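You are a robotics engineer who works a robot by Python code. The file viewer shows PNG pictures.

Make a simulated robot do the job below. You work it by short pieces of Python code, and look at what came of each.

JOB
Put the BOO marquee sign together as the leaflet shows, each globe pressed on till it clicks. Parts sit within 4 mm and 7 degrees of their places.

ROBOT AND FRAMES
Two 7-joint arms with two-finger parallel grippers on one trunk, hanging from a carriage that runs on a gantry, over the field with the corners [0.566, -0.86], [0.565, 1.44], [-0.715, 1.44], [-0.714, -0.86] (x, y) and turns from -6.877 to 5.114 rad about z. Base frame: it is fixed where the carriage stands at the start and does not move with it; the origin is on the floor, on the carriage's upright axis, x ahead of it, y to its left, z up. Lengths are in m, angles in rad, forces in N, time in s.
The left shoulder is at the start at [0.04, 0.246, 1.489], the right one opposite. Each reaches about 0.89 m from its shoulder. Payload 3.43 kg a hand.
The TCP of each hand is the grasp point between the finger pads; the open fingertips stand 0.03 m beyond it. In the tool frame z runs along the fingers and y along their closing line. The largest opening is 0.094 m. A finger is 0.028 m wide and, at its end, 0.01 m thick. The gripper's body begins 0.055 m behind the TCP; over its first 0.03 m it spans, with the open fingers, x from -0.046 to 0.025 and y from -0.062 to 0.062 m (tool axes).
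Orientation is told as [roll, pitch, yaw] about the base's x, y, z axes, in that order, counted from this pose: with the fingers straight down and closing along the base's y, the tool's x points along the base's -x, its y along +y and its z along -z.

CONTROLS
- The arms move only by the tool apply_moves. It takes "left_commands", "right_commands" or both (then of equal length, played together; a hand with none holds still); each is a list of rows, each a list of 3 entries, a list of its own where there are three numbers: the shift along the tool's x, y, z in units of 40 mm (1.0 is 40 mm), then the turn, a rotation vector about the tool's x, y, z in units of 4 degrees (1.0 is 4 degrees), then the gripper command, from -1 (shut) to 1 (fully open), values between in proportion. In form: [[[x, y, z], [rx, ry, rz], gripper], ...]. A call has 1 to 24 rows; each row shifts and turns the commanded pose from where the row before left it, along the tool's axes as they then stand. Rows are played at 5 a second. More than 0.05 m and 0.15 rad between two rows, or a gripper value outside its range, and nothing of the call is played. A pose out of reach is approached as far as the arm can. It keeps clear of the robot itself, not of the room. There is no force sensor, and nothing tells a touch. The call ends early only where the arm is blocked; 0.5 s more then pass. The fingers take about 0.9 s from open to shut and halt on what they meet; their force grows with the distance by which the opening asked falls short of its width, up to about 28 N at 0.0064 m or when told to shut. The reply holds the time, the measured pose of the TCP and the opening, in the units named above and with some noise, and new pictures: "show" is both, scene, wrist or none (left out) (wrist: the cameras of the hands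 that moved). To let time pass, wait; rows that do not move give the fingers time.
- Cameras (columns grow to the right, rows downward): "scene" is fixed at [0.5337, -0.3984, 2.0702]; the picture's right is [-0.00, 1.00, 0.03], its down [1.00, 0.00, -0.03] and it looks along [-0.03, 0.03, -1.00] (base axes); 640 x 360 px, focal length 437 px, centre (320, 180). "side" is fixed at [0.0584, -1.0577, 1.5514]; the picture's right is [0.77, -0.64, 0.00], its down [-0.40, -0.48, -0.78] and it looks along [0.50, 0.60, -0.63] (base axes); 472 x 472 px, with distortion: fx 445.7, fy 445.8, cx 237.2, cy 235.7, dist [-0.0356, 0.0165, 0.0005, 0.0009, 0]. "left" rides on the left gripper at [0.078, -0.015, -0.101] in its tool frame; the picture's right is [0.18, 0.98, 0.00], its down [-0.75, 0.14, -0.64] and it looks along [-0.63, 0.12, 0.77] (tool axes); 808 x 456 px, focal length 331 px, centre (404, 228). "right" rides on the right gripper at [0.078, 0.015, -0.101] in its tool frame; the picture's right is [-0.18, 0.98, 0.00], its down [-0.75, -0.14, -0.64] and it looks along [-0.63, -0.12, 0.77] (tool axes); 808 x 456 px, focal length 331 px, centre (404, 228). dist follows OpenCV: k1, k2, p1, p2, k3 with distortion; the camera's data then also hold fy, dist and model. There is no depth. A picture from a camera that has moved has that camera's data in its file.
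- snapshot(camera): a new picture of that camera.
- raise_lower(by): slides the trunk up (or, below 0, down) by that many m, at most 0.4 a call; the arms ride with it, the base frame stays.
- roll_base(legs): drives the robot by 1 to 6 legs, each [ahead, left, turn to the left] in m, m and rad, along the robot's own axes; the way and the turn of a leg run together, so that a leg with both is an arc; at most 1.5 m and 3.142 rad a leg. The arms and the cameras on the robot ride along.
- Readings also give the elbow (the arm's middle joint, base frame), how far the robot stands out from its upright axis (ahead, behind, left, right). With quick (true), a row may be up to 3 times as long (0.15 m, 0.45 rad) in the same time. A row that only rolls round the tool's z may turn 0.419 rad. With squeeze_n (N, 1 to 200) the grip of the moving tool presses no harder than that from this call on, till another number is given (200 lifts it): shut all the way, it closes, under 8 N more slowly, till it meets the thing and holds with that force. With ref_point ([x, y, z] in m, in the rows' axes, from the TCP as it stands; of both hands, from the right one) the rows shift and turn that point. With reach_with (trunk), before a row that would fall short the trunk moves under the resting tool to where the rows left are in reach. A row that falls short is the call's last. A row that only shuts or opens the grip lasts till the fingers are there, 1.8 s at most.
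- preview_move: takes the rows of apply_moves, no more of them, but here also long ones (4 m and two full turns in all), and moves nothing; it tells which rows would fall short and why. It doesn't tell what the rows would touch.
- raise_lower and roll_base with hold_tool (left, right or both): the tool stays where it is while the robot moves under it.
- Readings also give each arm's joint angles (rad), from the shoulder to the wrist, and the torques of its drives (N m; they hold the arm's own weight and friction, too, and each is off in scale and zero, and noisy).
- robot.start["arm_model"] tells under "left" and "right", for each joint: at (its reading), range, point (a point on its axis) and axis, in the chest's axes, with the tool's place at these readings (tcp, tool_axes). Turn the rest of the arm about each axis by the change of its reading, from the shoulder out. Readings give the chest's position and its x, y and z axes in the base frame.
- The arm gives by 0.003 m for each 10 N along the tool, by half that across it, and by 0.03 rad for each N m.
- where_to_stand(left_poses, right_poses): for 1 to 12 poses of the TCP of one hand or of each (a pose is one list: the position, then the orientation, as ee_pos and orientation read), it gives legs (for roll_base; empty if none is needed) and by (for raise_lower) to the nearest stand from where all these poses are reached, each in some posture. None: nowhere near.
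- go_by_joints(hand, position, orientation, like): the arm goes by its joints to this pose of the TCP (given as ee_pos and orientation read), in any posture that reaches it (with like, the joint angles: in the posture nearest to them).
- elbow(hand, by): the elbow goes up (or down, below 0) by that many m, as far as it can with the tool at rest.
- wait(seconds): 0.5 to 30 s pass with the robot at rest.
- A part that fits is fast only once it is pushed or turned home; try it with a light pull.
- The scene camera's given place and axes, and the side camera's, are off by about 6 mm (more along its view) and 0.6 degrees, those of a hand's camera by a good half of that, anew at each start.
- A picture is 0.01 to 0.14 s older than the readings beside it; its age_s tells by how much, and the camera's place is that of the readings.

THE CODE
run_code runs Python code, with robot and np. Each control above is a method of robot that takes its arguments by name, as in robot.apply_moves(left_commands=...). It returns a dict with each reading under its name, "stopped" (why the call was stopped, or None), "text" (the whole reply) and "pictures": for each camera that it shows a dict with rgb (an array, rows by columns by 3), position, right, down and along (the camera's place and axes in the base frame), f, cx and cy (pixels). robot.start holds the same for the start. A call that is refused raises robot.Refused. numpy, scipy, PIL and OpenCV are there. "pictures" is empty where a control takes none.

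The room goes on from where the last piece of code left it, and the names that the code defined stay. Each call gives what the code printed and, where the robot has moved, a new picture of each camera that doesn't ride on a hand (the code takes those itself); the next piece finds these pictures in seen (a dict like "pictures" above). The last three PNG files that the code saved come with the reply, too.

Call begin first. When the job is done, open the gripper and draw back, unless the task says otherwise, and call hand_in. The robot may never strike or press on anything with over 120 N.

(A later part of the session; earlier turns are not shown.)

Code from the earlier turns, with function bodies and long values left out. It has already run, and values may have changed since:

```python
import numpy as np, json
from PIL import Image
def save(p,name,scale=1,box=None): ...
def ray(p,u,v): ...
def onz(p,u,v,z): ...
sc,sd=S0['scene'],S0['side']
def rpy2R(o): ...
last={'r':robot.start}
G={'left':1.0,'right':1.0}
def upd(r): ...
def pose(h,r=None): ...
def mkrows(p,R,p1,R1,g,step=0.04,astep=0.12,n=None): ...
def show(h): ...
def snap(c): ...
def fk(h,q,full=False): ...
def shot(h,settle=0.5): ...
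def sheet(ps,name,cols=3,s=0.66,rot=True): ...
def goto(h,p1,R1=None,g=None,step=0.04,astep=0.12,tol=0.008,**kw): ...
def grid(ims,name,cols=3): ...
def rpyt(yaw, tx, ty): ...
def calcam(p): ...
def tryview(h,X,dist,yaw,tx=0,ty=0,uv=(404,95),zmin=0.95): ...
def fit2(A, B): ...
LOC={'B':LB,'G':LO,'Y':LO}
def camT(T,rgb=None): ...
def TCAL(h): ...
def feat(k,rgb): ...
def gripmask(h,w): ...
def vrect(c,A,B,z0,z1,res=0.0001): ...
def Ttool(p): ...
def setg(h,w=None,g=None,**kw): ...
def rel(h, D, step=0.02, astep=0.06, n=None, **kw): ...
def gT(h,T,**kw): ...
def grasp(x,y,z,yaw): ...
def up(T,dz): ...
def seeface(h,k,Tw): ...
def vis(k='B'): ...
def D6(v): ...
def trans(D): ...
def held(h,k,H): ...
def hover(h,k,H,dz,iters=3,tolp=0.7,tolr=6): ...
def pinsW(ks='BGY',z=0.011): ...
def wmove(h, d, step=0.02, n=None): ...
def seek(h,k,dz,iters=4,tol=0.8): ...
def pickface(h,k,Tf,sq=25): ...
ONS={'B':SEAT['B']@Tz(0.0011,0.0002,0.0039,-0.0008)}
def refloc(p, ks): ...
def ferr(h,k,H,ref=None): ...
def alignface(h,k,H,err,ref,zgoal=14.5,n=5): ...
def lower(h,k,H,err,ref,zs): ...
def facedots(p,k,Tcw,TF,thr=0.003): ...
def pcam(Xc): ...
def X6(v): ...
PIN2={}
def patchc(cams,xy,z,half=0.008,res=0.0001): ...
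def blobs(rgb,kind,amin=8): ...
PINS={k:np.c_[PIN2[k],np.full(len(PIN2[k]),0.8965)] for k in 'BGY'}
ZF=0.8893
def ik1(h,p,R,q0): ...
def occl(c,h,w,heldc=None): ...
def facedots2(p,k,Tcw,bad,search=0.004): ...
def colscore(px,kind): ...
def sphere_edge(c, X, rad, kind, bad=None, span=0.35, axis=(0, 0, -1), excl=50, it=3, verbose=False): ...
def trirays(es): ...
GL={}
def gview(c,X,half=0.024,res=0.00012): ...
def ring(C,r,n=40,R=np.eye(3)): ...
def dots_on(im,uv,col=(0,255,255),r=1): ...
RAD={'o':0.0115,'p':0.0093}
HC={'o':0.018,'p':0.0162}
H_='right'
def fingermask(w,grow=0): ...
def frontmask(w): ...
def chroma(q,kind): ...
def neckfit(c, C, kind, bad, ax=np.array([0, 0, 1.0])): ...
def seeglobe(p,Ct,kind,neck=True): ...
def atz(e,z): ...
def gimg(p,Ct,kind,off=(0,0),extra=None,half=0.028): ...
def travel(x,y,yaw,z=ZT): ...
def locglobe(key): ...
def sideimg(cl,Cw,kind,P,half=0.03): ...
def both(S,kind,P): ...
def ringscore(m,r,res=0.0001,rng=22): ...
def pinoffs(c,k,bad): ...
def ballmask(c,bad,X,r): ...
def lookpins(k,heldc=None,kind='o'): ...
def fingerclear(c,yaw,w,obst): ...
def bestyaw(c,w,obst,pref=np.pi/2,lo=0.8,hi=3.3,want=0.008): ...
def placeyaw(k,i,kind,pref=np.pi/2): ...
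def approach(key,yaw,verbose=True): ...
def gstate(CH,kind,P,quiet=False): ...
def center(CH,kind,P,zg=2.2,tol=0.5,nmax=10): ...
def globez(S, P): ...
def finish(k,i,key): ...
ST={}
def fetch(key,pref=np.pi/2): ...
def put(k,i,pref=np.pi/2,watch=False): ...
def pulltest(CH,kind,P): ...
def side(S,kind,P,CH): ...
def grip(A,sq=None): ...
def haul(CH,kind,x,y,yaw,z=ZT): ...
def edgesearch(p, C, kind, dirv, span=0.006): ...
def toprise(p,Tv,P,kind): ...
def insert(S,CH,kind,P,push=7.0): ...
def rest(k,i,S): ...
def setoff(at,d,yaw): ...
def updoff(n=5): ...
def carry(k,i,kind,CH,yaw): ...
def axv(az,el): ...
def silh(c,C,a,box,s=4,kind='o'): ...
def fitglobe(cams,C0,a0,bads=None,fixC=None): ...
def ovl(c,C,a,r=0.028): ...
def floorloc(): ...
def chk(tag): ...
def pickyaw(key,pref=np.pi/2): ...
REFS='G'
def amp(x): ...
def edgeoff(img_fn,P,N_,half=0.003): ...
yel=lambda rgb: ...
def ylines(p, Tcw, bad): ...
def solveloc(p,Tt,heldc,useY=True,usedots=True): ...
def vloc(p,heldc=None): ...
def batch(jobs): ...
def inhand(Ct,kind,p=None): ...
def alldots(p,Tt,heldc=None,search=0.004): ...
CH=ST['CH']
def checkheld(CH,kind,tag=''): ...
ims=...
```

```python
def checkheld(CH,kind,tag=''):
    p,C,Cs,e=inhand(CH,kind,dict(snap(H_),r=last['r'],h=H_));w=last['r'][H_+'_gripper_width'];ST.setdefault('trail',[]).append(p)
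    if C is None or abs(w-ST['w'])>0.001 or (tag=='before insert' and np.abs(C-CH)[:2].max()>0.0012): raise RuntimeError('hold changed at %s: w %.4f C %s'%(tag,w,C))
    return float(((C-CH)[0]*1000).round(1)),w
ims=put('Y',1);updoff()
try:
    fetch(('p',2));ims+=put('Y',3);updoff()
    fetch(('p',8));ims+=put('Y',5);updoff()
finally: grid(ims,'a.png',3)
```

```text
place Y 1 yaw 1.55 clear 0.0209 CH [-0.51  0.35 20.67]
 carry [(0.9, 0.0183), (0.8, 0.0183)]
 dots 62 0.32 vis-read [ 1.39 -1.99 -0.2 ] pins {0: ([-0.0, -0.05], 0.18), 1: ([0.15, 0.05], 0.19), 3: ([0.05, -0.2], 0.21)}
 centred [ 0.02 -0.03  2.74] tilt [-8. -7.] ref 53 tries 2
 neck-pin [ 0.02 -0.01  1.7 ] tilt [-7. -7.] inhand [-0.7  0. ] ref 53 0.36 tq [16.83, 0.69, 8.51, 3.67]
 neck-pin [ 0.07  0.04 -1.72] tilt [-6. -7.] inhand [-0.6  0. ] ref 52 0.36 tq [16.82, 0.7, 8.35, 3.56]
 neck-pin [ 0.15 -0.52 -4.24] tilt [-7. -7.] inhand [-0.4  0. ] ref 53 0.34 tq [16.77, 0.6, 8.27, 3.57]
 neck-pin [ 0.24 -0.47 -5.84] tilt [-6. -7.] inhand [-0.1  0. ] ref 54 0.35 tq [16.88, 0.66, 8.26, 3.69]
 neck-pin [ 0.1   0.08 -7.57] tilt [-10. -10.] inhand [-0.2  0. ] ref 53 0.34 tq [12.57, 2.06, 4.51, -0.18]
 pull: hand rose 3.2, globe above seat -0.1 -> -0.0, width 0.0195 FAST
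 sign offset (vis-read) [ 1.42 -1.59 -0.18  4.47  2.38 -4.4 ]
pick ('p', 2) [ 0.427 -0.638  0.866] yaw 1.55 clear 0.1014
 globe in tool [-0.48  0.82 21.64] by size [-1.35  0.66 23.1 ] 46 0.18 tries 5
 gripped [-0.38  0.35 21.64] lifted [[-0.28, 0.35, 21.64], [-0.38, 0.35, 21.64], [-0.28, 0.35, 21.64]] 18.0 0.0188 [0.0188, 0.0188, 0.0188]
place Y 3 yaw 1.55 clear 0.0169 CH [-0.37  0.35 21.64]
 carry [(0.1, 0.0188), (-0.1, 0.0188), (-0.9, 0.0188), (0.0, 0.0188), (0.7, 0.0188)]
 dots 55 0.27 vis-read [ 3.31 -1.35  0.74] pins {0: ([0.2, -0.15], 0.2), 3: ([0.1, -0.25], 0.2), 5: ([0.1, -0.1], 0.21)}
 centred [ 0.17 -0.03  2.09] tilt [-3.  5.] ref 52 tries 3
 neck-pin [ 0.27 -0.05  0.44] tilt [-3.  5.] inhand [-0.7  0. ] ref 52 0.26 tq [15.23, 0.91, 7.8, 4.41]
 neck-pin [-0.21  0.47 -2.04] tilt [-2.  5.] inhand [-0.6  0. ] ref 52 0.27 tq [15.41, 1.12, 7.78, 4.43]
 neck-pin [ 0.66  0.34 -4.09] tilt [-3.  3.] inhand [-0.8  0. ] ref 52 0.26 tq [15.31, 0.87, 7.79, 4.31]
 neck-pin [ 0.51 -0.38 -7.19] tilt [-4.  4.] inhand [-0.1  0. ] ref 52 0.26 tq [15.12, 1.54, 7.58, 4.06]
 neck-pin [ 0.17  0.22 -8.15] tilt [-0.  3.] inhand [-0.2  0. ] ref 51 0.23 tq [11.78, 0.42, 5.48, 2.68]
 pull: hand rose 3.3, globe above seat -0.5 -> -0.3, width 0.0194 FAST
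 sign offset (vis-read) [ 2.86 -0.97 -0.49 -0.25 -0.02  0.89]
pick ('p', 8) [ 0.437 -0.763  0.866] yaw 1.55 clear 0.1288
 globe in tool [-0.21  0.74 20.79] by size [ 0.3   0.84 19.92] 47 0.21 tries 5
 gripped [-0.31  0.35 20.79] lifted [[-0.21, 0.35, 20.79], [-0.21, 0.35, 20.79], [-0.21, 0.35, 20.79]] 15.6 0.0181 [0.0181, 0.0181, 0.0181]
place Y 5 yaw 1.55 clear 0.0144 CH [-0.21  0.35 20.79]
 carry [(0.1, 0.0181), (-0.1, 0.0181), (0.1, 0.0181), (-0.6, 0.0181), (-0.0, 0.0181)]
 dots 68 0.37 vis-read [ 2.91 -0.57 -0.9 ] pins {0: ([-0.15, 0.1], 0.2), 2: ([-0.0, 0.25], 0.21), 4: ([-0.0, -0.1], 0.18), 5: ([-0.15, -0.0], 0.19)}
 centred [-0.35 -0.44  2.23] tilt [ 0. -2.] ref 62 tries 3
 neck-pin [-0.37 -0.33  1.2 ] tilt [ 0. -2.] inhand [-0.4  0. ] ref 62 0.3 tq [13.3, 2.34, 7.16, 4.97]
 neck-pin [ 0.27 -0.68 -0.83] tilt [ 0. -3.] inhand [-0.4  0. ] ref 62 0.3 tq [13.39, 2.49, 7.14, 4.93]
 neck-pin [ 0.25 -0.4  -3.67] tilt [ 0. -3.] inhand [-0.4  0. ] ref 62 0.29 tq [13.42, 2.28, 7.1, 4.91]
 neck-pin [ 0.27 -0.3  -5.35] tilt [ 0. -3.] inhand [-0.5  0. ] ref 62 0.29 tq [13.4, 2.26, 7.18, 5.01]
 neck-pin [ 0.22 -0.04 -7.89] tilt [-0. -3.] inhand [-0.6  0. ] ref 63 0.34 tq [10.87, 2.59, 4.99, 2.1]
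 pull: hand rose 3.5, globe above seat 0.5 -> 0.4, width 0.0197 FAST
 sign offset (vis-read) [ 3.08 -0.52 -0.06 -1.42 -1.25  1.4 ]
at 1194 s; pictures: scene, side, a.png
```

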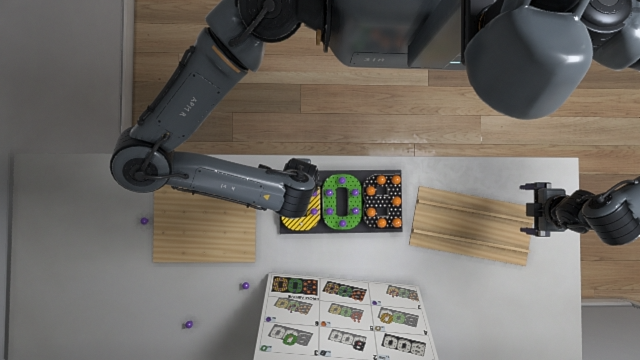

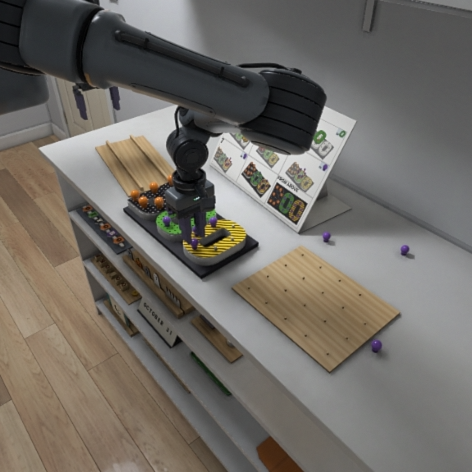

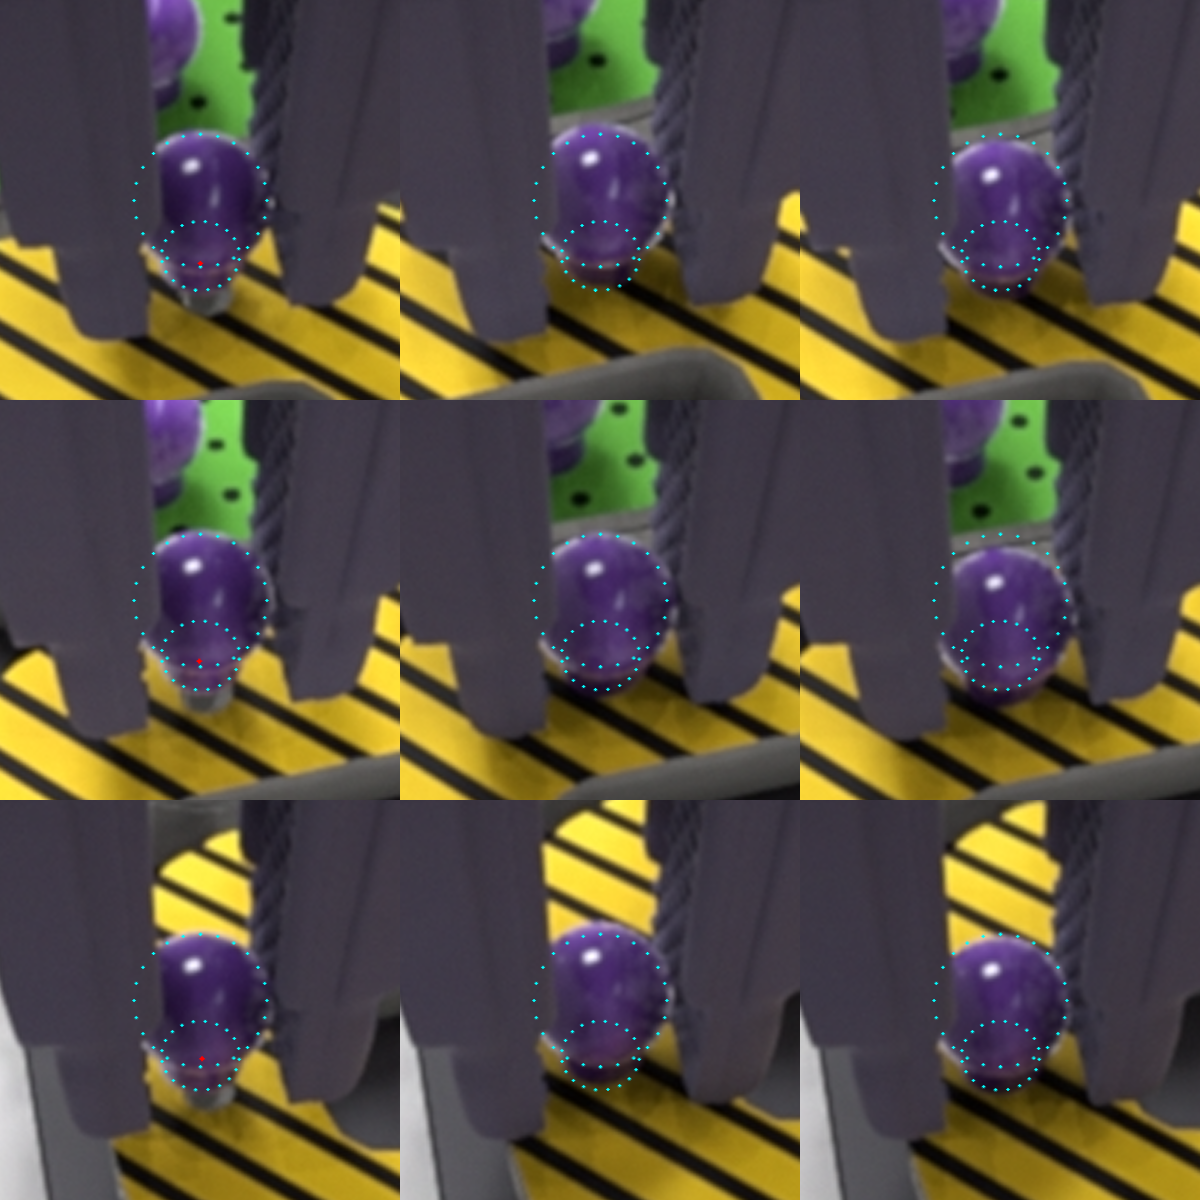

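```python
fetch(('p',10),pref=2.0);ims=put('Y',4,pref=2.9);updoff();grid(ims,'a.png',3)
goto(H_,pose(H_)[0]*[1,1,0]+[0,0,1.0]);goto(H_,[0.6,-0.55,1.02],rpy2R([0,0,1.5]));setg(H_,g=1)
VL=[]
for pos,rp in (([0.66,-0.62,1.04],rpyt(0.8,0,-0.5)),([0.72,-0.70,1.04],rpyt(1.4,0,-0.5))):
    pv=robot.preview_move(right_commands=mkrows(*pose(H_),pos,rpy2R(rp),1,0.05,0.15))['text'];print(pv)
    if 'every row' in pv and goto(H_,pos,rpy2R(rp)): VL.append(shot(H_))
sheet(VL,'b.png',1,1.5)
```

```text
pick ('p', 10) [ 0.596 -0.822  0.866] yaw 1.8 clear 0.2683
 globe in tool [ 1.01  0.61 20.83] by size [ 1.28  0.66 20.38] 41 0.2 tries 3
 gripped [ 1.01  0.35 20.83] lifted [[1.31, 0.35, 20.85], [1.31, 0.35, 20.85], [1.31, 0.35, 20.85]] 19.6 0.0184 [0.0184, 0.0184, 0.0184]
place Y 4 yaw 2.9 clear 0.0178 CH [ 1.22  0.35 20.85]
 carry [(0.2, 0.0184), (0.3, 0.0184), (0.3, 0.0184), (0.1, 0.0184), (0.0, 0.0184)]
 dots 71 0.48 vis-read [ 3.16 -1.11  0.45] pins {2: ([-0.05, 0.1], 0.2), 4: ([0.2, 0.1], 0.18)}
 centred [ 0.45 -0.09  3.25] tilt [-2. -1.] ref 66 tries 2
 neck-pin [ 0.48 -0.02  1.14] tilt [-2. -1.] inhand [-0.  0.] ref 65 0.5 tq [14.14, 2.26, 7.49, 4.22]
 neck-pin [ 0.08  0.36 -1.25] tilt [-2. -1.] inhand [-0.  0.] ref 64 0.5 tq [14.27, 2.44, 7.69, 4.09]
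 neck-pin [-0.3   0.24 -3.61] tilt [ 3. -2.] inhand [-0.  0.] ref 64 0.46 tq [13.82, 0.6, 8.21, 4.78]
 neck-pin [-0.37  0.21 -5.78] tilt [ 0. -1.] inhand [-0.1  0. ] ref 61 0.47 tq [13.83, 0.63, 7.92, 4.78]
 neck-pin [-0.25  0.3  -7.66] tilt [-8. -5.] inhand [-0.3  0. ] ref 63 0.39 tq [11.0, 2.46, 5.01, 0.2]
 pull: hand rose 3.3, globe above seat 0.3 -> 0.3, width 0.0195 FAST
 sign offset (vis-read) [ 3.21 -0.88 -0.33  1.36  0.29  3.03]
every row is in reach
every row is in reach
at 1248 s; pictures: scene, side, a.png, b.png
```

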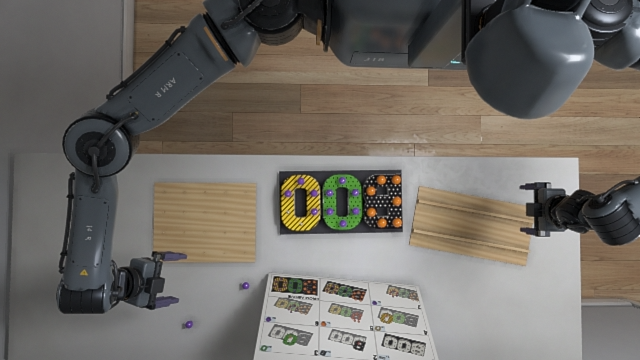

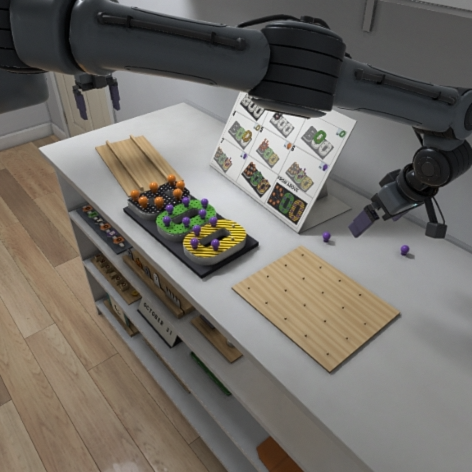

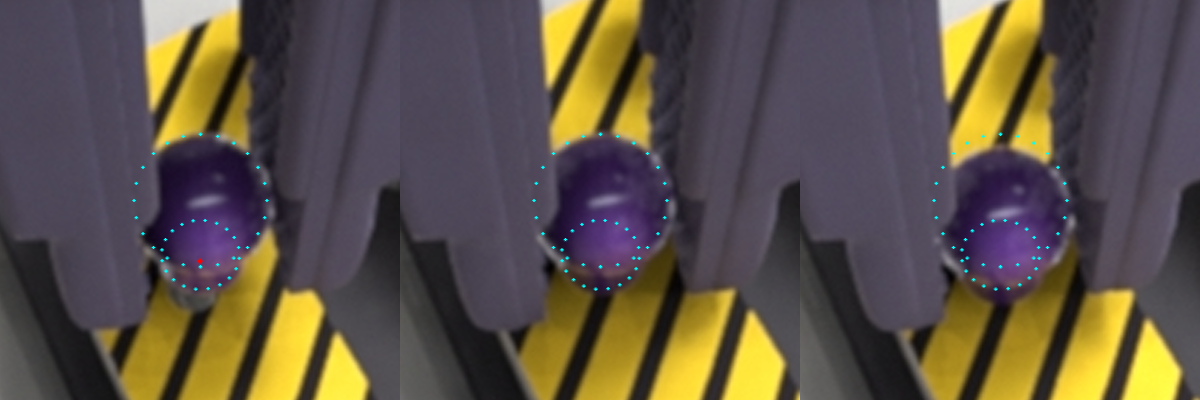

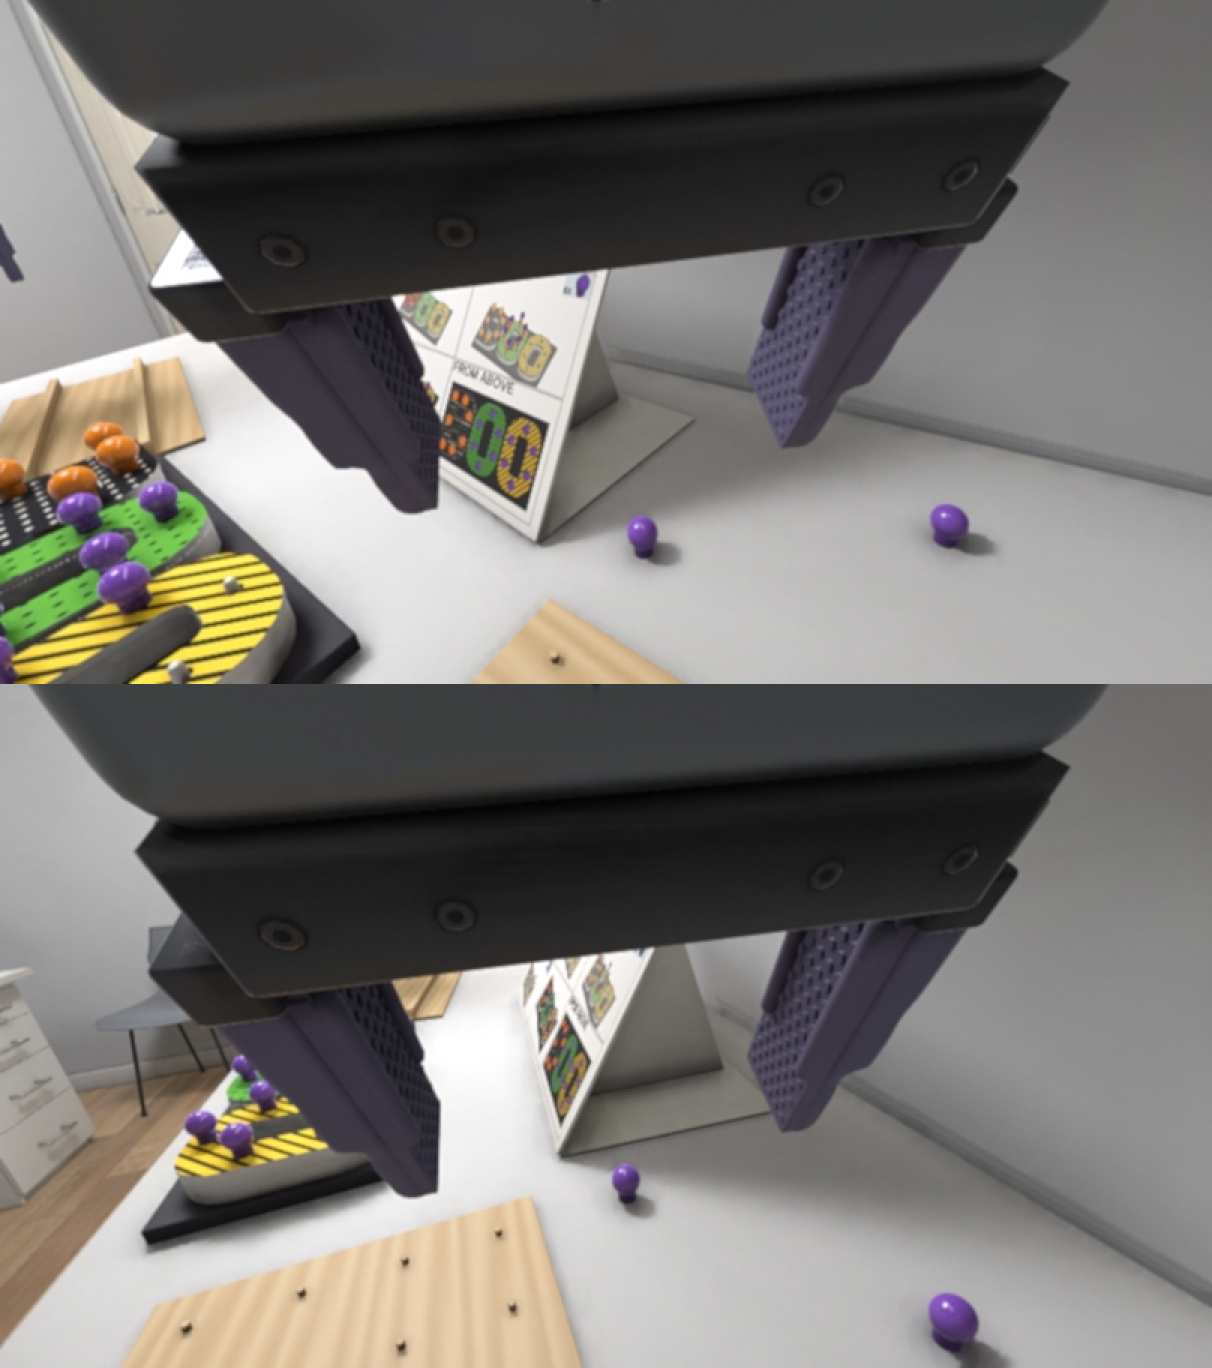

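```python
def unr(x,y,s=1.5): return 807-(x+0.5)/s+0.5,455-(y+0.5)/s+0.5
c1,c2=calcam(VL[0]),calcam(VL[1])
def plane(c,a,b):
    o,d1=ray(c,*unr(*a));_,d2=ray(c,*unr(*b));n=np.cross(d1,d2);return n,n@o
n1,k1=plane(c1,(540,538),(609,270));n2,k2=plane(c2,(563,1155-684),(657,947-684))
for z in (0.85,0.94,1.0,1.05,1.11): print(z,np.linalg.solve(np.array([n1,n2,[0,0,1]]),[k1,k2,z]))
print('wall',onz(c1,*unr(1000,445),0.85),onz(c1,*unr(700,378),0.85),onz(c2,*unr(1100,1245-684),0.85))
for uv in ((381,0),(471,17)):
    o,d=ray(sd,*uv);print([(o+d*(x-o[0])/d[0]).round(3) for x in (0.8,0.9,1.0)])
for key in GL:
    es=[sphere_edge(c,GL[key],0.0093,'p') for c in (c1,c2)];print(key,GL[key],trirays(es)[0])
goto(H_,[0.62,-0.5,1.03],rpy2R([0,0,0.8]))
p1,R1=np.array([0.56,0.05,1.12]),rpy2R(rpyt(-1.3,0,-1.15))
pv=robot.preview_move(left_commands=mkrows(*pose('left'),p1,R1,1,0.05,0.15))['text'];print(pv)
if 'every row' in pv:
    goto('left',p1,R1);vl=shot('left');vr=shot(H_);cl=calcam(vl);Tt=Ttool(vr)
    im=vrect(cl,Tt[:2,3]+[0.15,0],Tt[:2,3]-[0.15,0],0.98,1.42,0.0005);Image.fromarray(im).save('a.png');save(np.rot90(vl['rgb'],2).copy(),'b.png',2)
```

```text
0.85 [ 0.7428 -0.479   0.85  ]
0.94 [ 0.7911 -0.4849  0.94  ]
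1.0 [ 0.8233 -0.4888  1.    ]
1.05 [ 0.8501 -0.4921  1.05  ]
1.11 [ 0.8823 -0.496   1.11  ]
wall [ 1.0104 -0.7218  0.85  ] [ 1.0114 -0.4637  0.85  ] [ 1.0013 -0.6879  0.85  ]
[array([ 0.8  , -0.564,  1.392]), array([ 0.9  , -0.498,  1.37 ]), array([ 1.   , -0.431,  1.348])]
[array([ 0.8  , -0.728,  1.393]), array([ 0.9  , -0.683,  1.371]), array([ 1.   , -0.639,  1.35 ])]
('p', 4) [ 0.773  -0.5443  0.8662] [ 0.7728 -0.543   0.8668]
('p', 11) [ 0.8772 -0.6968  0.8662] [ 0.877  -0.6965  0.8663]
every row is in reach
at 1254 s; pictures: scene, side, a.png, b.png
```

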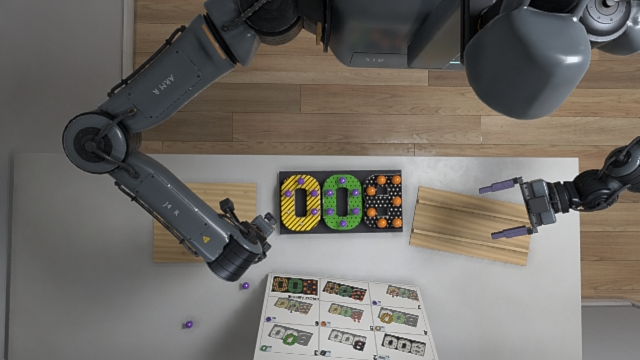

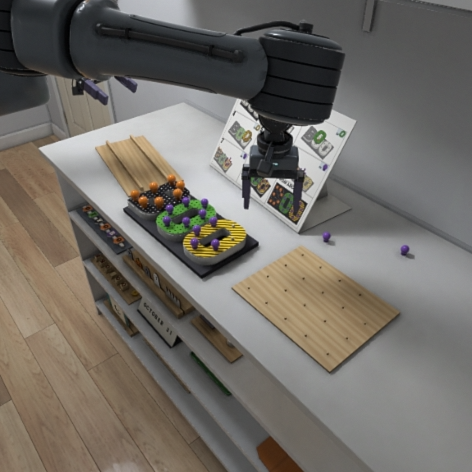

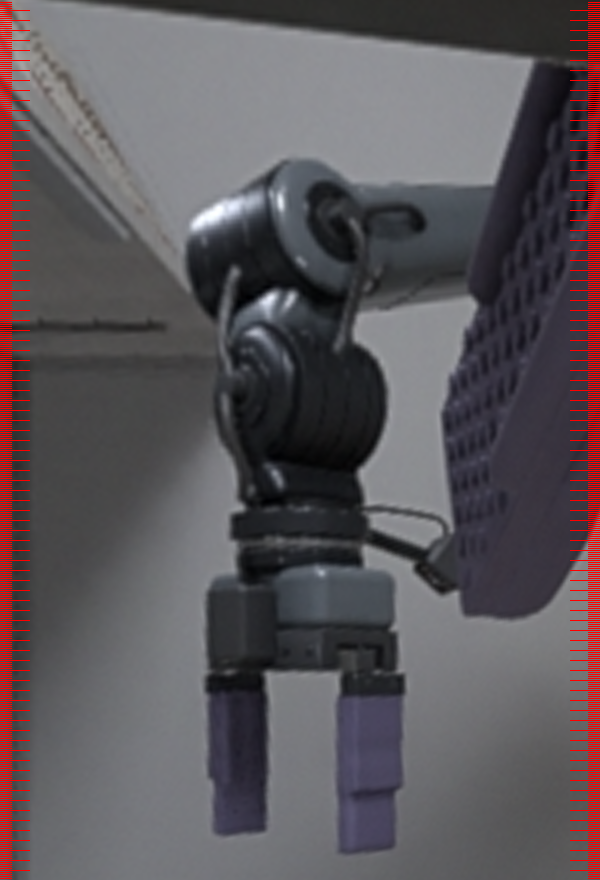

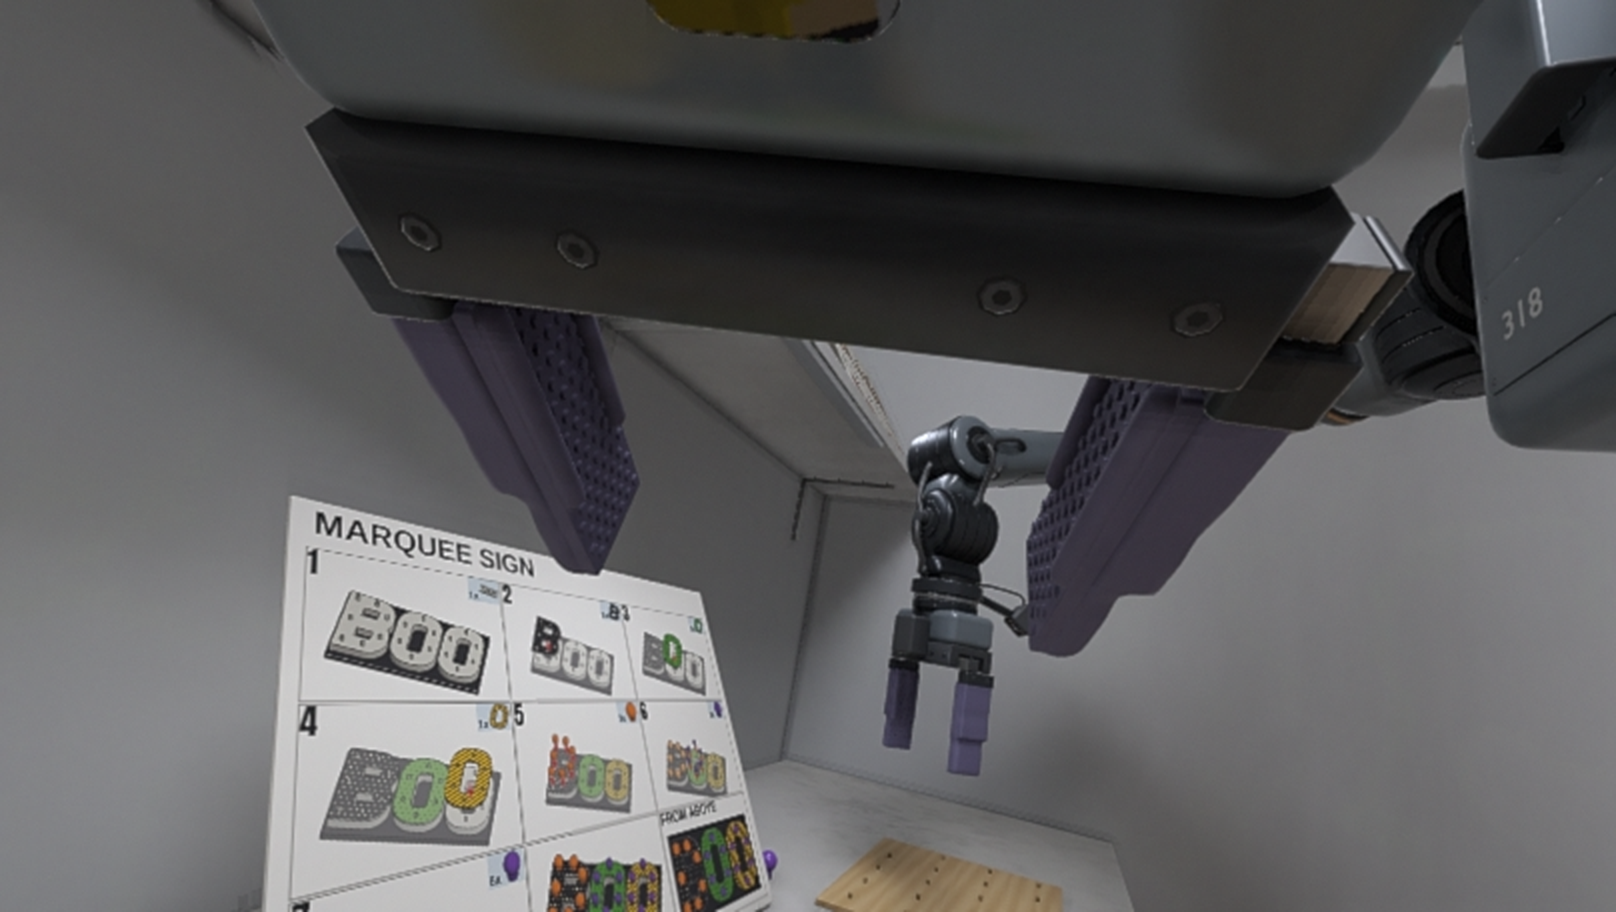

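```python
for xy in ((800,345),(900,470),(850,345)):
    o,d=ray(cl,*unr(*xy,2));print('shelf edge',[(o+d*(z-o[2])/d[2]).round(3) for z in (1.33,1.35,1.37)])
goto('left',[0.52,0.17,1.06],rpy2R([0,0,-np.pi/2]))
goto(H_,[0.70,-0.56,0.98],rpy2R([0,0,1.45]));setg(H_,0.035)
GL['p',4]=np.array([0.773,-0.5435,0.8662])
fetch(('p',4),pref=1.45)
goto(H_,pose(H_)[0]*[1,1,0]+[0,0,0.975],step=0.02);goto(H_,[0.66,-0.54,0.975],step=0.022)
ims=put('Y',0);updoff();grid(ims,'a.png',3)
```

```text
shelf edge [array([ 0.737, -0.314,  1.33 ]), array([ 0.756, -0.354,  1.35 ]), array([ 0.775, -0.395,  1.37 ])]
shelf edge [array([ 0.732, -0.698,  1.33 ]), array([ 0.75, -0.77,  1.35]), array([ 0.768, -0.842,  1.37 ])]
shelf edge [array([ 0.691, -0.314,  1.33 ]), array([ 0.706, -0.354,  1.35 ]), array([ 0.722, -0.394,  1.37 ])]
pick ('p', 4) [ 0.773 -0.544  0.866] yaw 1.45 clear 0.1308
 globe in tool [ 0.65  0.66 21.13] by size [ 0.4   0.61 21.56] 47 0.21 tries 4
 gripped [ 0.65  0.35 21.13] lifted [[0.55, 0.35, 21.13], [0.55, 0.35, 21.13], [0.55, 0.35, 21.13]] 20.8 0.019 [0.019, 0.019, 0.019]
place Y 0 yaw 1.55 clear 0.0132 CH [ 0.58  0.35 21.13]
 carry [(0.3, 0.019), (0.1, 0.019)]
 dots 62 0.42 vis-read [ 2.26 -1.8   0.15] pins {0: ([-0.15, -0.1], 0.18), 2: ([-0.0, 0.05], 0.2)}
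 centred [ 0.21 -0.17  2.76] tilt [ 5. -3.] ref 52 tries 3
 neck-pin [-0.9  -0.63  1.06] tilt [ 5. -2.] inhand [-0.2  0. ] ref 52 0.3 tq [17.52, 1.06, 8.56, 3.22]
 neck-pin [-0.79  0.42 -0.57] tilt [ 5. -3.] inhand [-0.2  0. ] ref 52 0.29 tq [17.39, 1.36, 8.61, 3.27]
 neck-pin [-0.46  0.3  -2.99] tilt [ 5. -2.] inhand [-0.2  0. ] ref 51 0.28 tq [17.05, 1.06, 8.46, 3.36]
 neck-pin [-0.12 -0.27 -5.36] tilt [ 3. -2.] inhand [-0.2  0. ] ref 51 0.28 tq [16.87, 2.27, 8.01, 3.09]
 neck-pin [ 0.01 -0.2  -8.07] tilt [ 4. -3.] inhand [-0.2  0. ] ref 51 0.28 tq [13.97, 1.51, 6.0, 1.05]
 pull: hand rose 3.7, globe above seat 0.3 -> 0.3, width 0.0192 FAST
 sign offset (vis-read) [ 2.87 -1.12 -0.57 -2.06  1.16  0.48]
at 1302 s; pictures: scene, side, a.png
```

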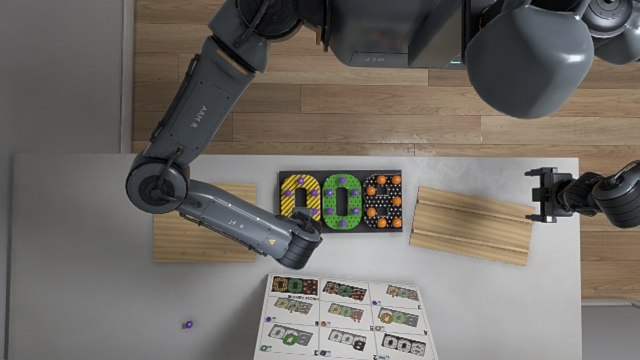

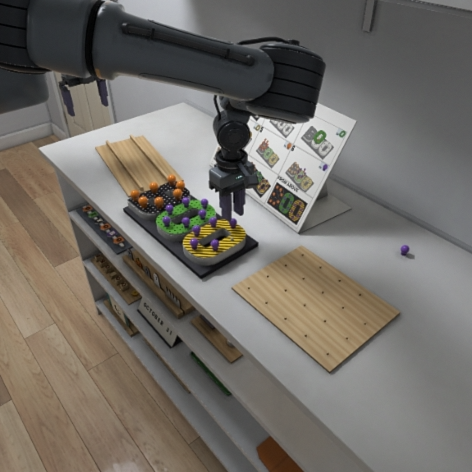

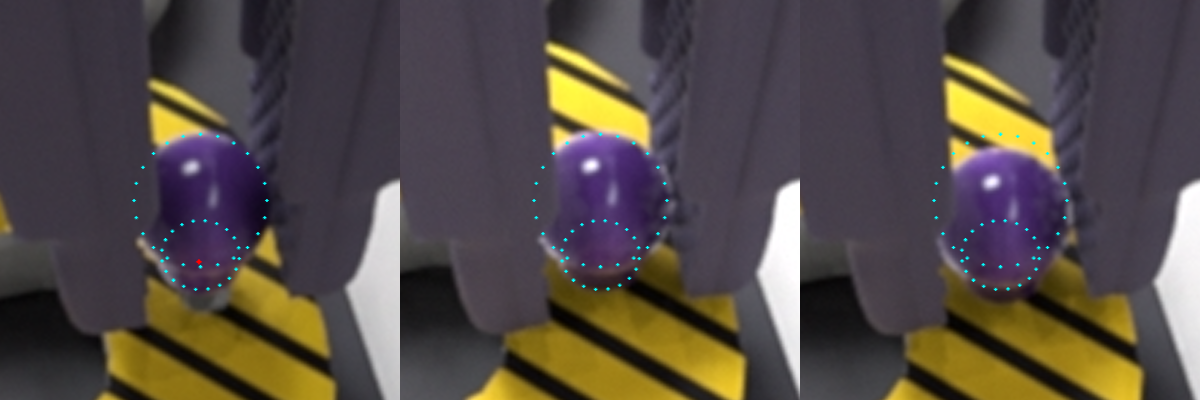

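```python
q0=np.array(last['r']['right_joint angles'])
for c in [(0.26,-0.35,1.36),(0.28,-0.35,1.36),(0.28,-0.30,1.36),(0.30,-0.3,1.38),(0.28,-0.35,1.32)]:
    print(c)
    for t in [(0.877,-0.6965,0.885),(0.877,-0.6965,0.935),(0.76,-0.70,0.935),(0.66,-0.65,0.935),(0.6,-0.55,0.975),(0.57,-0.43,0.93)]:
        mg,q=ik1('right',np.array(t)-c,rpy2R([0,0,1.0]),q0);pts_=fk('right',q,True)[2];print('   ',t,round(mg,2),'elbow',(pts_[3]+c).round(2),'j5',(pts_[4]+c).round(2))
```

```text
(0.26, -0.35, 1.36)
    (0.877, -0.6965, 0.885) 0.36 elbow [ 0.61 -0.7   1.27] j5 [ 0.87 -0.68  1.15]
    (0.877, -0.6965, 0.935) 0.32 elbow [ 0.61 -0.73  1.31] j5 [ 0.87 -0.68  1.2 ]
    (0.76, -0.7, 0.935) 0.33 elbow [ 0.54 -0.83  1.32] j5 [ 0.76 -0.7   1.2 ]
    (0.66, -0.65, 0.935) 0.31 elbow [ 0.51 -0.86  1.32] j5 [ 0.67 -0.66  1.2 ]
    (0.6, -0.55, 0.975) 0.3 elbow [ 0.57 -0.81  1.36] j5 [ 0.62 -0.55  1.24]
    (0.57, -0.43, 0.93) 0.34 elbow [ 0.63 -0.68  1.32] j5 [ 0.59 -0.43  1.19]
(0.28, -0.35, 1.36)
    (0.877, -0.6965, 0.885) 0.35 elbow [ 0.62 -0.73  1.27] j5 [ 0.87 -0.69  1.15]
    (0.877, -0.6965, 0.935) 0.32 elbow [ 0.62 -0.75  1.31] j5 [ 0.87 -0.69  1.2 ]
    (0.76, -0.7, 0.935) 0.33 elbow [ 0.55 -0.85  1.32] j5 [ 0.76 -0.7   1.2 ]
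    (0.66, -0.65, 0.935) 0.31 elbow [ 0.52 -0.87  1.32] j5 [ 0.68 -0.66  1.2 ]
    (0.6, -0.55, 0.975) 0.26 elbow [ 0.58 -0.81  1.36] j5 [ 0.62 -0.55  1.24]
    (0.57, -0.43, 0.93) 0.33 elbow [ 0.65 -0.68  1.32] j5 [ 0.6  -0.43  1.19]
(0.28, -0.3, 1.36)
    (0.877, -0.6965, 0.885) 0.35 elbow [ 0.61 -0.69  1.27] j5 [ 0.87 -0.68  1.15]
    (0.877, -0.6965, 0.935) 0.32 elbow [ 0.61 -0.72  1.31] j5 [ 0.87 -0.68  1.2 ]
    (0.76, -0.7, 0.935) 0.32 elbow [ 0.53 -0.81  1.32] j5 [ 0.76 -0.7   1.2 ]
    (0.66, -0.65, 0.935) 0.3 elbow [ 0.48 -0.84  1.32] j5 [ 0.67 -0.66  1.2 ]
    (0.6, -0.55, 0.975) 0.25 elbow [ 0.54 -0.81  1.35] j5 [ 0.62 -0.56  1.24]
    (0.57, -0.43, 0.93) 0.33 elbow [ 0.63 -0.68  1.31] j5 [ 0.6  -0.43  1.19]
(0.3, -0.3, 1.38)
    (0.877, -0.6965, 0.885) 0.37 elbow [ 0.62 -0.71  1.28] j5 [ 0.88 -0.69  1.15]
    (0.877, -0.6965, 0.935) 0.34 elbow [ 0.62 -0.73  1.32] j5 [ 0.87 -0.69  1.2 ]
    (0.76, -0.7, 0.935) 0.34 elbow [ 0.53 -0.82  1.33] j5 [ 0.76 -0.71  1.2 ]
    (0.66, -0.65, 0.935) 0.33 elbow [ 0.49 -0.85  1.32] j5 [ 0.68 -0.67  1.2 ]
    (0.6, -0.55, 0.975) 0.23 elbow [ 0.55 -0.81  1.35] j5 [ 0.63 -0.56  1.24]
    (0.57, -0.43, 0.93) 0.32 elbow [ 0.64 -0.68  1.31] j5 [ 0.61 -0.43  1.19]
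(0.28, -0.35, 1.32)
    (0.877, -0.6965, 0.885) 0.33 elbow [ 0.62 -0.75  1.26] j5 [ 0.87 -0.69  1.15]
    (0.877, -0.6965, 0.935) 0.3 elbow [ 0.62 -0.76  1.3 ] j5 [ 0.87 -0.68  1.2 ]
    (0.76, -0.7, 0.935) 0.29 elbow [ 0.55 -0.85  1.31] j5 [ 0.76 -0.7   1.2 ]
    (0.66, -0.65, 0.935) 0.27 elbow [ 0.52 -0.87  1.31] j5 [ 0.67 -0.66  1.2 ]
    (0.6, -0.55, 0.975) 0.18 elbow [ 0.58 -0.81  1.35] j5 [ 0.61 -0.55  1.24]
    (0.57, -0.43, 0.93) 0.31 elbow [ 0.65 -0.67  1.32] j5 [ 0.59 -0.43  1.2 ]
at 1302 s; pictures: none, as the robot has not moved
```

```python
goto(H_,pose(H_)[0]*[1,1,0]+[0,0,0.99]);goto(H_,[0.58,-0.56,1.02],rpy2R([0,0,1.2]))
r=upd(robot.roll_base(legs=[[0.06,-0.08,0]]));r=upd(robot.raise_lower(by=-0.055));print(r['robot x, y, heading'],r['chest position'],r['left_ee_pos']);show(H_)
goto(H_,[0.68,-0.69,0.935],rpy2R([0,0,1.2]));setg(H_,0.035);show(H_)
rows=mkrows(*pose(H_),[0.877,-0.6965,0.93],rpy2R([0,0,1.2]),G[H_])+mkrows(np.array([0.877,-0.6965,0.93]),rpy2R([0,0,1.2]),[0.88,-0.6965,0.883],rpy2R([0,0,1.2]),G[H_])
pv=robot.preview_move(right_commands=rows)['text'];print(pv)
if 'every row' in pv: goto(H_,[0.78,-0.695,0.93],rpy2R([0,0,1.2]),step=0.025);show(H_)
```

```text
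[0.2552, -0.2722, -0.014] [0.2553, -0.2732, 1.368] [0.5799, 0.0882, 1.0046]
right [0.6412, -0.6398, 0.9651] [-0.002, -0.001, 1.204] w 0.0256 q [1.344, 1.169, -1.74, 1.936, -1.241, -0.216, 1.093] elb [0.4408, -0.8205, 1.3262] t 1306.7
right [0.6799, -0.6871, 0.9345] [-0.002, -0.001, 1.204] w 0.0354 q [1.302, 1.127, -1.747, 1.679, -1.161, -0.159, 0.883] elb [0.454, -0.8152, 1.3173] t 1308.8
every row is in reach
right [0.7765, -0.6973, 0.9304] [0.001, 0.0, 1.197] w 0.0354 q [1.356, 0.874, -1.778, 1.237, -1.173, -0.009, 0.738] elb [0.5242, -0.7613, 1.3079] t 1310.3
at 1310 s; pictures: scene, side
```

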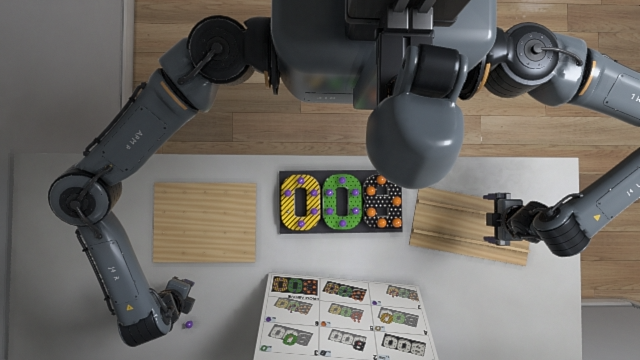

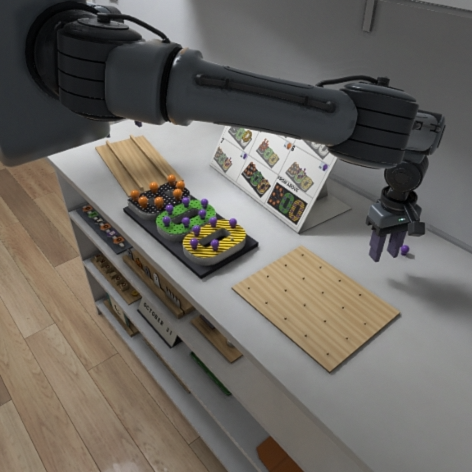

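```python
_travel=travel
def travel(x,y,yaw,z=0.93): return goto(H_,[x,y,0.93],rpy2R([0,0,yaw]),step=0.025)
try: fetch(('p',11),pref=1.2)
finally: travel=_travel
show(H_);CH=ST['CH']
goto(H_,pose(H_)[0]*[1,1,0]+[0,0,0.925],step=0.015);print(checkheld(CH,'p'))
goto(H_,[0.68,-0.68,0.93],step=0.02);print(checkheld(CH,'p'))
goto(H_,[0.66,-0.66,0.95],step=0.02)
r=upd(robot.raise_lower(by=0.05));r=upd(robot.roll_base(legs=[[-0.055,0.08,0]]));print(checkheld(CH,'p'),r['robot x, y, heading']);show(H_)
ims=put('Y',2,pref=2.9);updoff();grid(ims,'a.png',3)
```

```text
pick ('p', 11) [ 0.877 -0.697  0.866] yaw 1.2 clear 0.309
 globe in tool [ 1.36  0.11 21.09] by size [ 1.51  0.14 20.84] 29 0.2 tries 1
 gripped [ 1.26  0.35 21.09] lifted [[1.36, 0.35, 21.09], [1.36, 0.35, 21.09], [1.36, 0.35, 21.09]] 9.6 0.0183 [0.0183, 0.0183, 0.0183]
right [0.8792, -0.6942, 0.895] [-0.001, 0.0, 1.197] w 0.0183 q [1.323, 0.314, -2.372, 0.363, -0.906, 0.667, 0.75] elb [0.6016, -0.6093, 1.2661] t 1321.1
(-0.0, 0.0183)
(-0.1, 0.0183)
(-0.0, 0.0183) [0.2023, -0.195, -0.008]
right [0.6077, -0.5802, 0.9982] [-0.001, 0.0, 1.197] w 0.0183 q [1.527, 1.126, -2.004, 1.834, -1.115, -0.138, 1.042] elb [0.4075, -0.7382, 1.3924] t 1328.1
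place Y 2 yaw 2.9 clear 0.0113 CH [ 1.36  0.35 21.09]
 carry [(-0.0, 0.0183), (0.1, 0.0183)]
 dots 47 0.41 vis-read [ 3.76 -1.1  -0.15] pins {2: ([-0.35, -0.1], 0.19)}
 centred [-0.65  0.15  1.68] tilt [-2.  4.] ref 39 tries 7
 neck-pin [0.38 0.29 0.7 ] tilt [-1.  3.] inhand [-0.3  0. ] ref 38 0.37 tq [15.95, 0.58, 7.55, 2.91]
 neck-pin [ 0.31  0.29 -0.39] tilt [-1.  3.] inhand [-0.3  0. ] ref 37 0.41 tq [16.25, 0.71, 7.66, 2.97]
 neck-pin [-0.   -0.   -3.34] tilt [-1.  3.] inhand [-0.3  0. ] ref 35 0.42 tq [16.19, 0.85, 7.57, 2.99]
 neck-pin [ 0.09 -0.1  -5.99] tilt [-1.  3.] inhand [-0.2  0. ] ref 34 0.42 tq [16.46, 0.84, 7.66, 3.12]
 neck-pin [ 0.24 -0.12 -7.49] tilt [-2.  3.] inhand [-0.3  0. ] ref 34 0.42 tq [11.88, 0.62, 4.7, 1.08]
 pull: hand rose 3.6, globe above seat 0.3 -> 0.2, width 0.0194 FAST
 sign offset (vis-read) [ 3.67 -1.34 -0.25  2.44  0.04  4.62]
at 1359 s; pictures: scene, side, a.png
```

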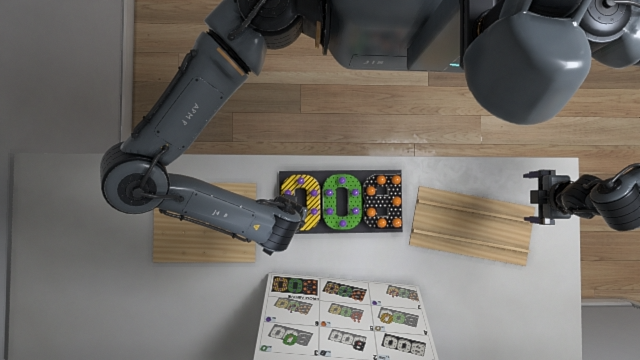

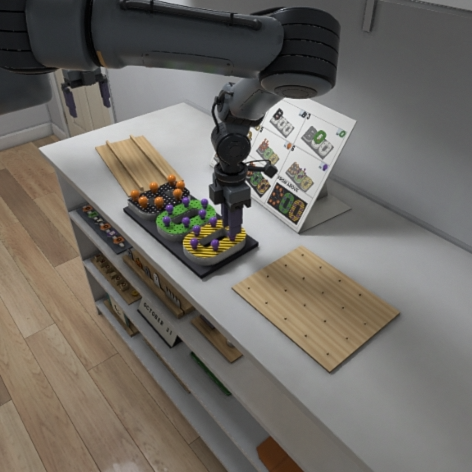

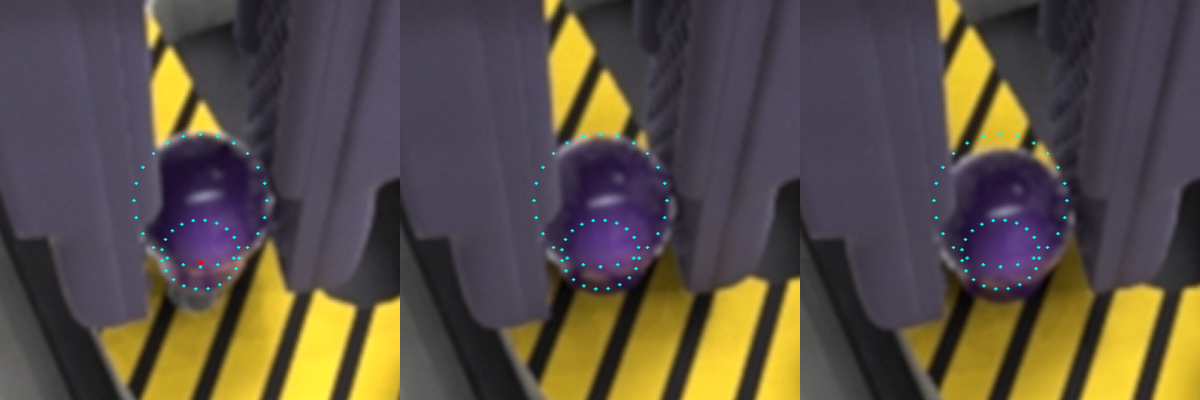

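```python
goto(H_,pose(H_)[0]*[1,1,0]+[0,0,1.01]);setg(H_,g=1,squeeze_n=200)
VE=[]
for X,dist,yaw,tx,ty in [((0.54,-0.37),0.25,3.1,0,0.1),((0.54,-0.22),0.25,3.1,0,0.1),((0.54,-0.28),0.27,2.3,0,0.1),((0.54,-0.2),0.25,1.57,0,0.1),((0.54,-0.38),0.25,1.57,0,0.0),((0.54,-0.3),0.27,0.9,0,0.1),((0.53,-0.28),0.27,0.25,0,0.15),((0.53,-0.38),0.26,0.25,0,0.1)]:
    v=tryview(H_,(*X,0.9),dist,yaw,tx,ty,uv=(404,85),zmin=0.985)
    if v: VE.append(v)
goto(H_,[0.55,-0.6,1.06],rpy2R([0,0,1.2]))
v=tryview('left',(0.54,-0.22,0.9),0.3,-np.pi/2,0,-0.75,uv=(404,90),zmin=0.985)
REFS='BG';CE=[]
for q in VE+([v] if v else []):
    Tv,n,r_,Tr=vloc(q);CE.append((camT(Tv@TCAL(q['h']),q['rgb']),gripmask(q['h'],0.094)));print(n,round(r_,2),end='; ')
print()
for k in 'BGY':
    kind='o' if k=='B' else 'p';out=[]
    for i,P in enumerate(PINS[k]):
        X=np.r_[P[:2],ZF+HC[kind]];es=[]
        for c,bad in CE:
            if (X-c['position'])@c['along']<0.05: continue
            e=sphere_edge(c,X,RAD[kind],kind,bad)
            if e and e['N']>=30: es.append(e)
        out.append(((trirays(es)[0]-X)*1000).round(1).tolist()+[len(es)] if len(es)>=2 else None)
    print(k,out)
for k in 'BG':
    th,t,e=fit2(LOC[k],PIN2[k]);print(k,'face vs pins',((ONS[k][:2,3]-t)*1000).round(1))
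if v: save(np.rot90(v['rgb'],2).copy(),'b.png',2,(200,180,620,456))
save(np.rot90(VE[-2]['rgb'],2).copy(),'a.png',2)
```

```text
104 0.68; 84 0.39; 62 0.51; 41 0.36; 89 0.62; 74 0.48; 106 0.5; 110 0.46; 56 0.94; 
B [[-0.0, -0.4, -0.7, 4], [0.0, -0.6, -0.5, 4], [-0.0, -0.0, 0.1, 6], [0.2, -0.3, -0.4, 5], [0.1, 0.0, 0.0, 7], [0.5, -0.4, -0.4, 5], [0.5, 0.2, -0.2, 6]]
G [[-0.2, -0.1, 0.1, 5], [0.1, 0.1, 0.3, 7], [-0.2, -0.2, 0.6, 6], [-0.2, 0.1, -0.0, 8], [-0.2, -0.2, 0.1, 8], [0.1, -0.4, -0.0, 6]]
Y [[-0.4, -0.1, 0.2, 4], [-0.0, -0.1, -0.3, 6], [-0.4, 0.2, 0.6, 4], [-0.2, -0.1, -0.3, 6], [-0.1, 0.1, 0.4, 5], [0.2, -0.3, -0.1, 4]]
B face vs pins [ 1.2 -0.3]
G face vs pins [-0.1  1. ]
at 1381 s; pictures: scene, side, b.png, a.png
```

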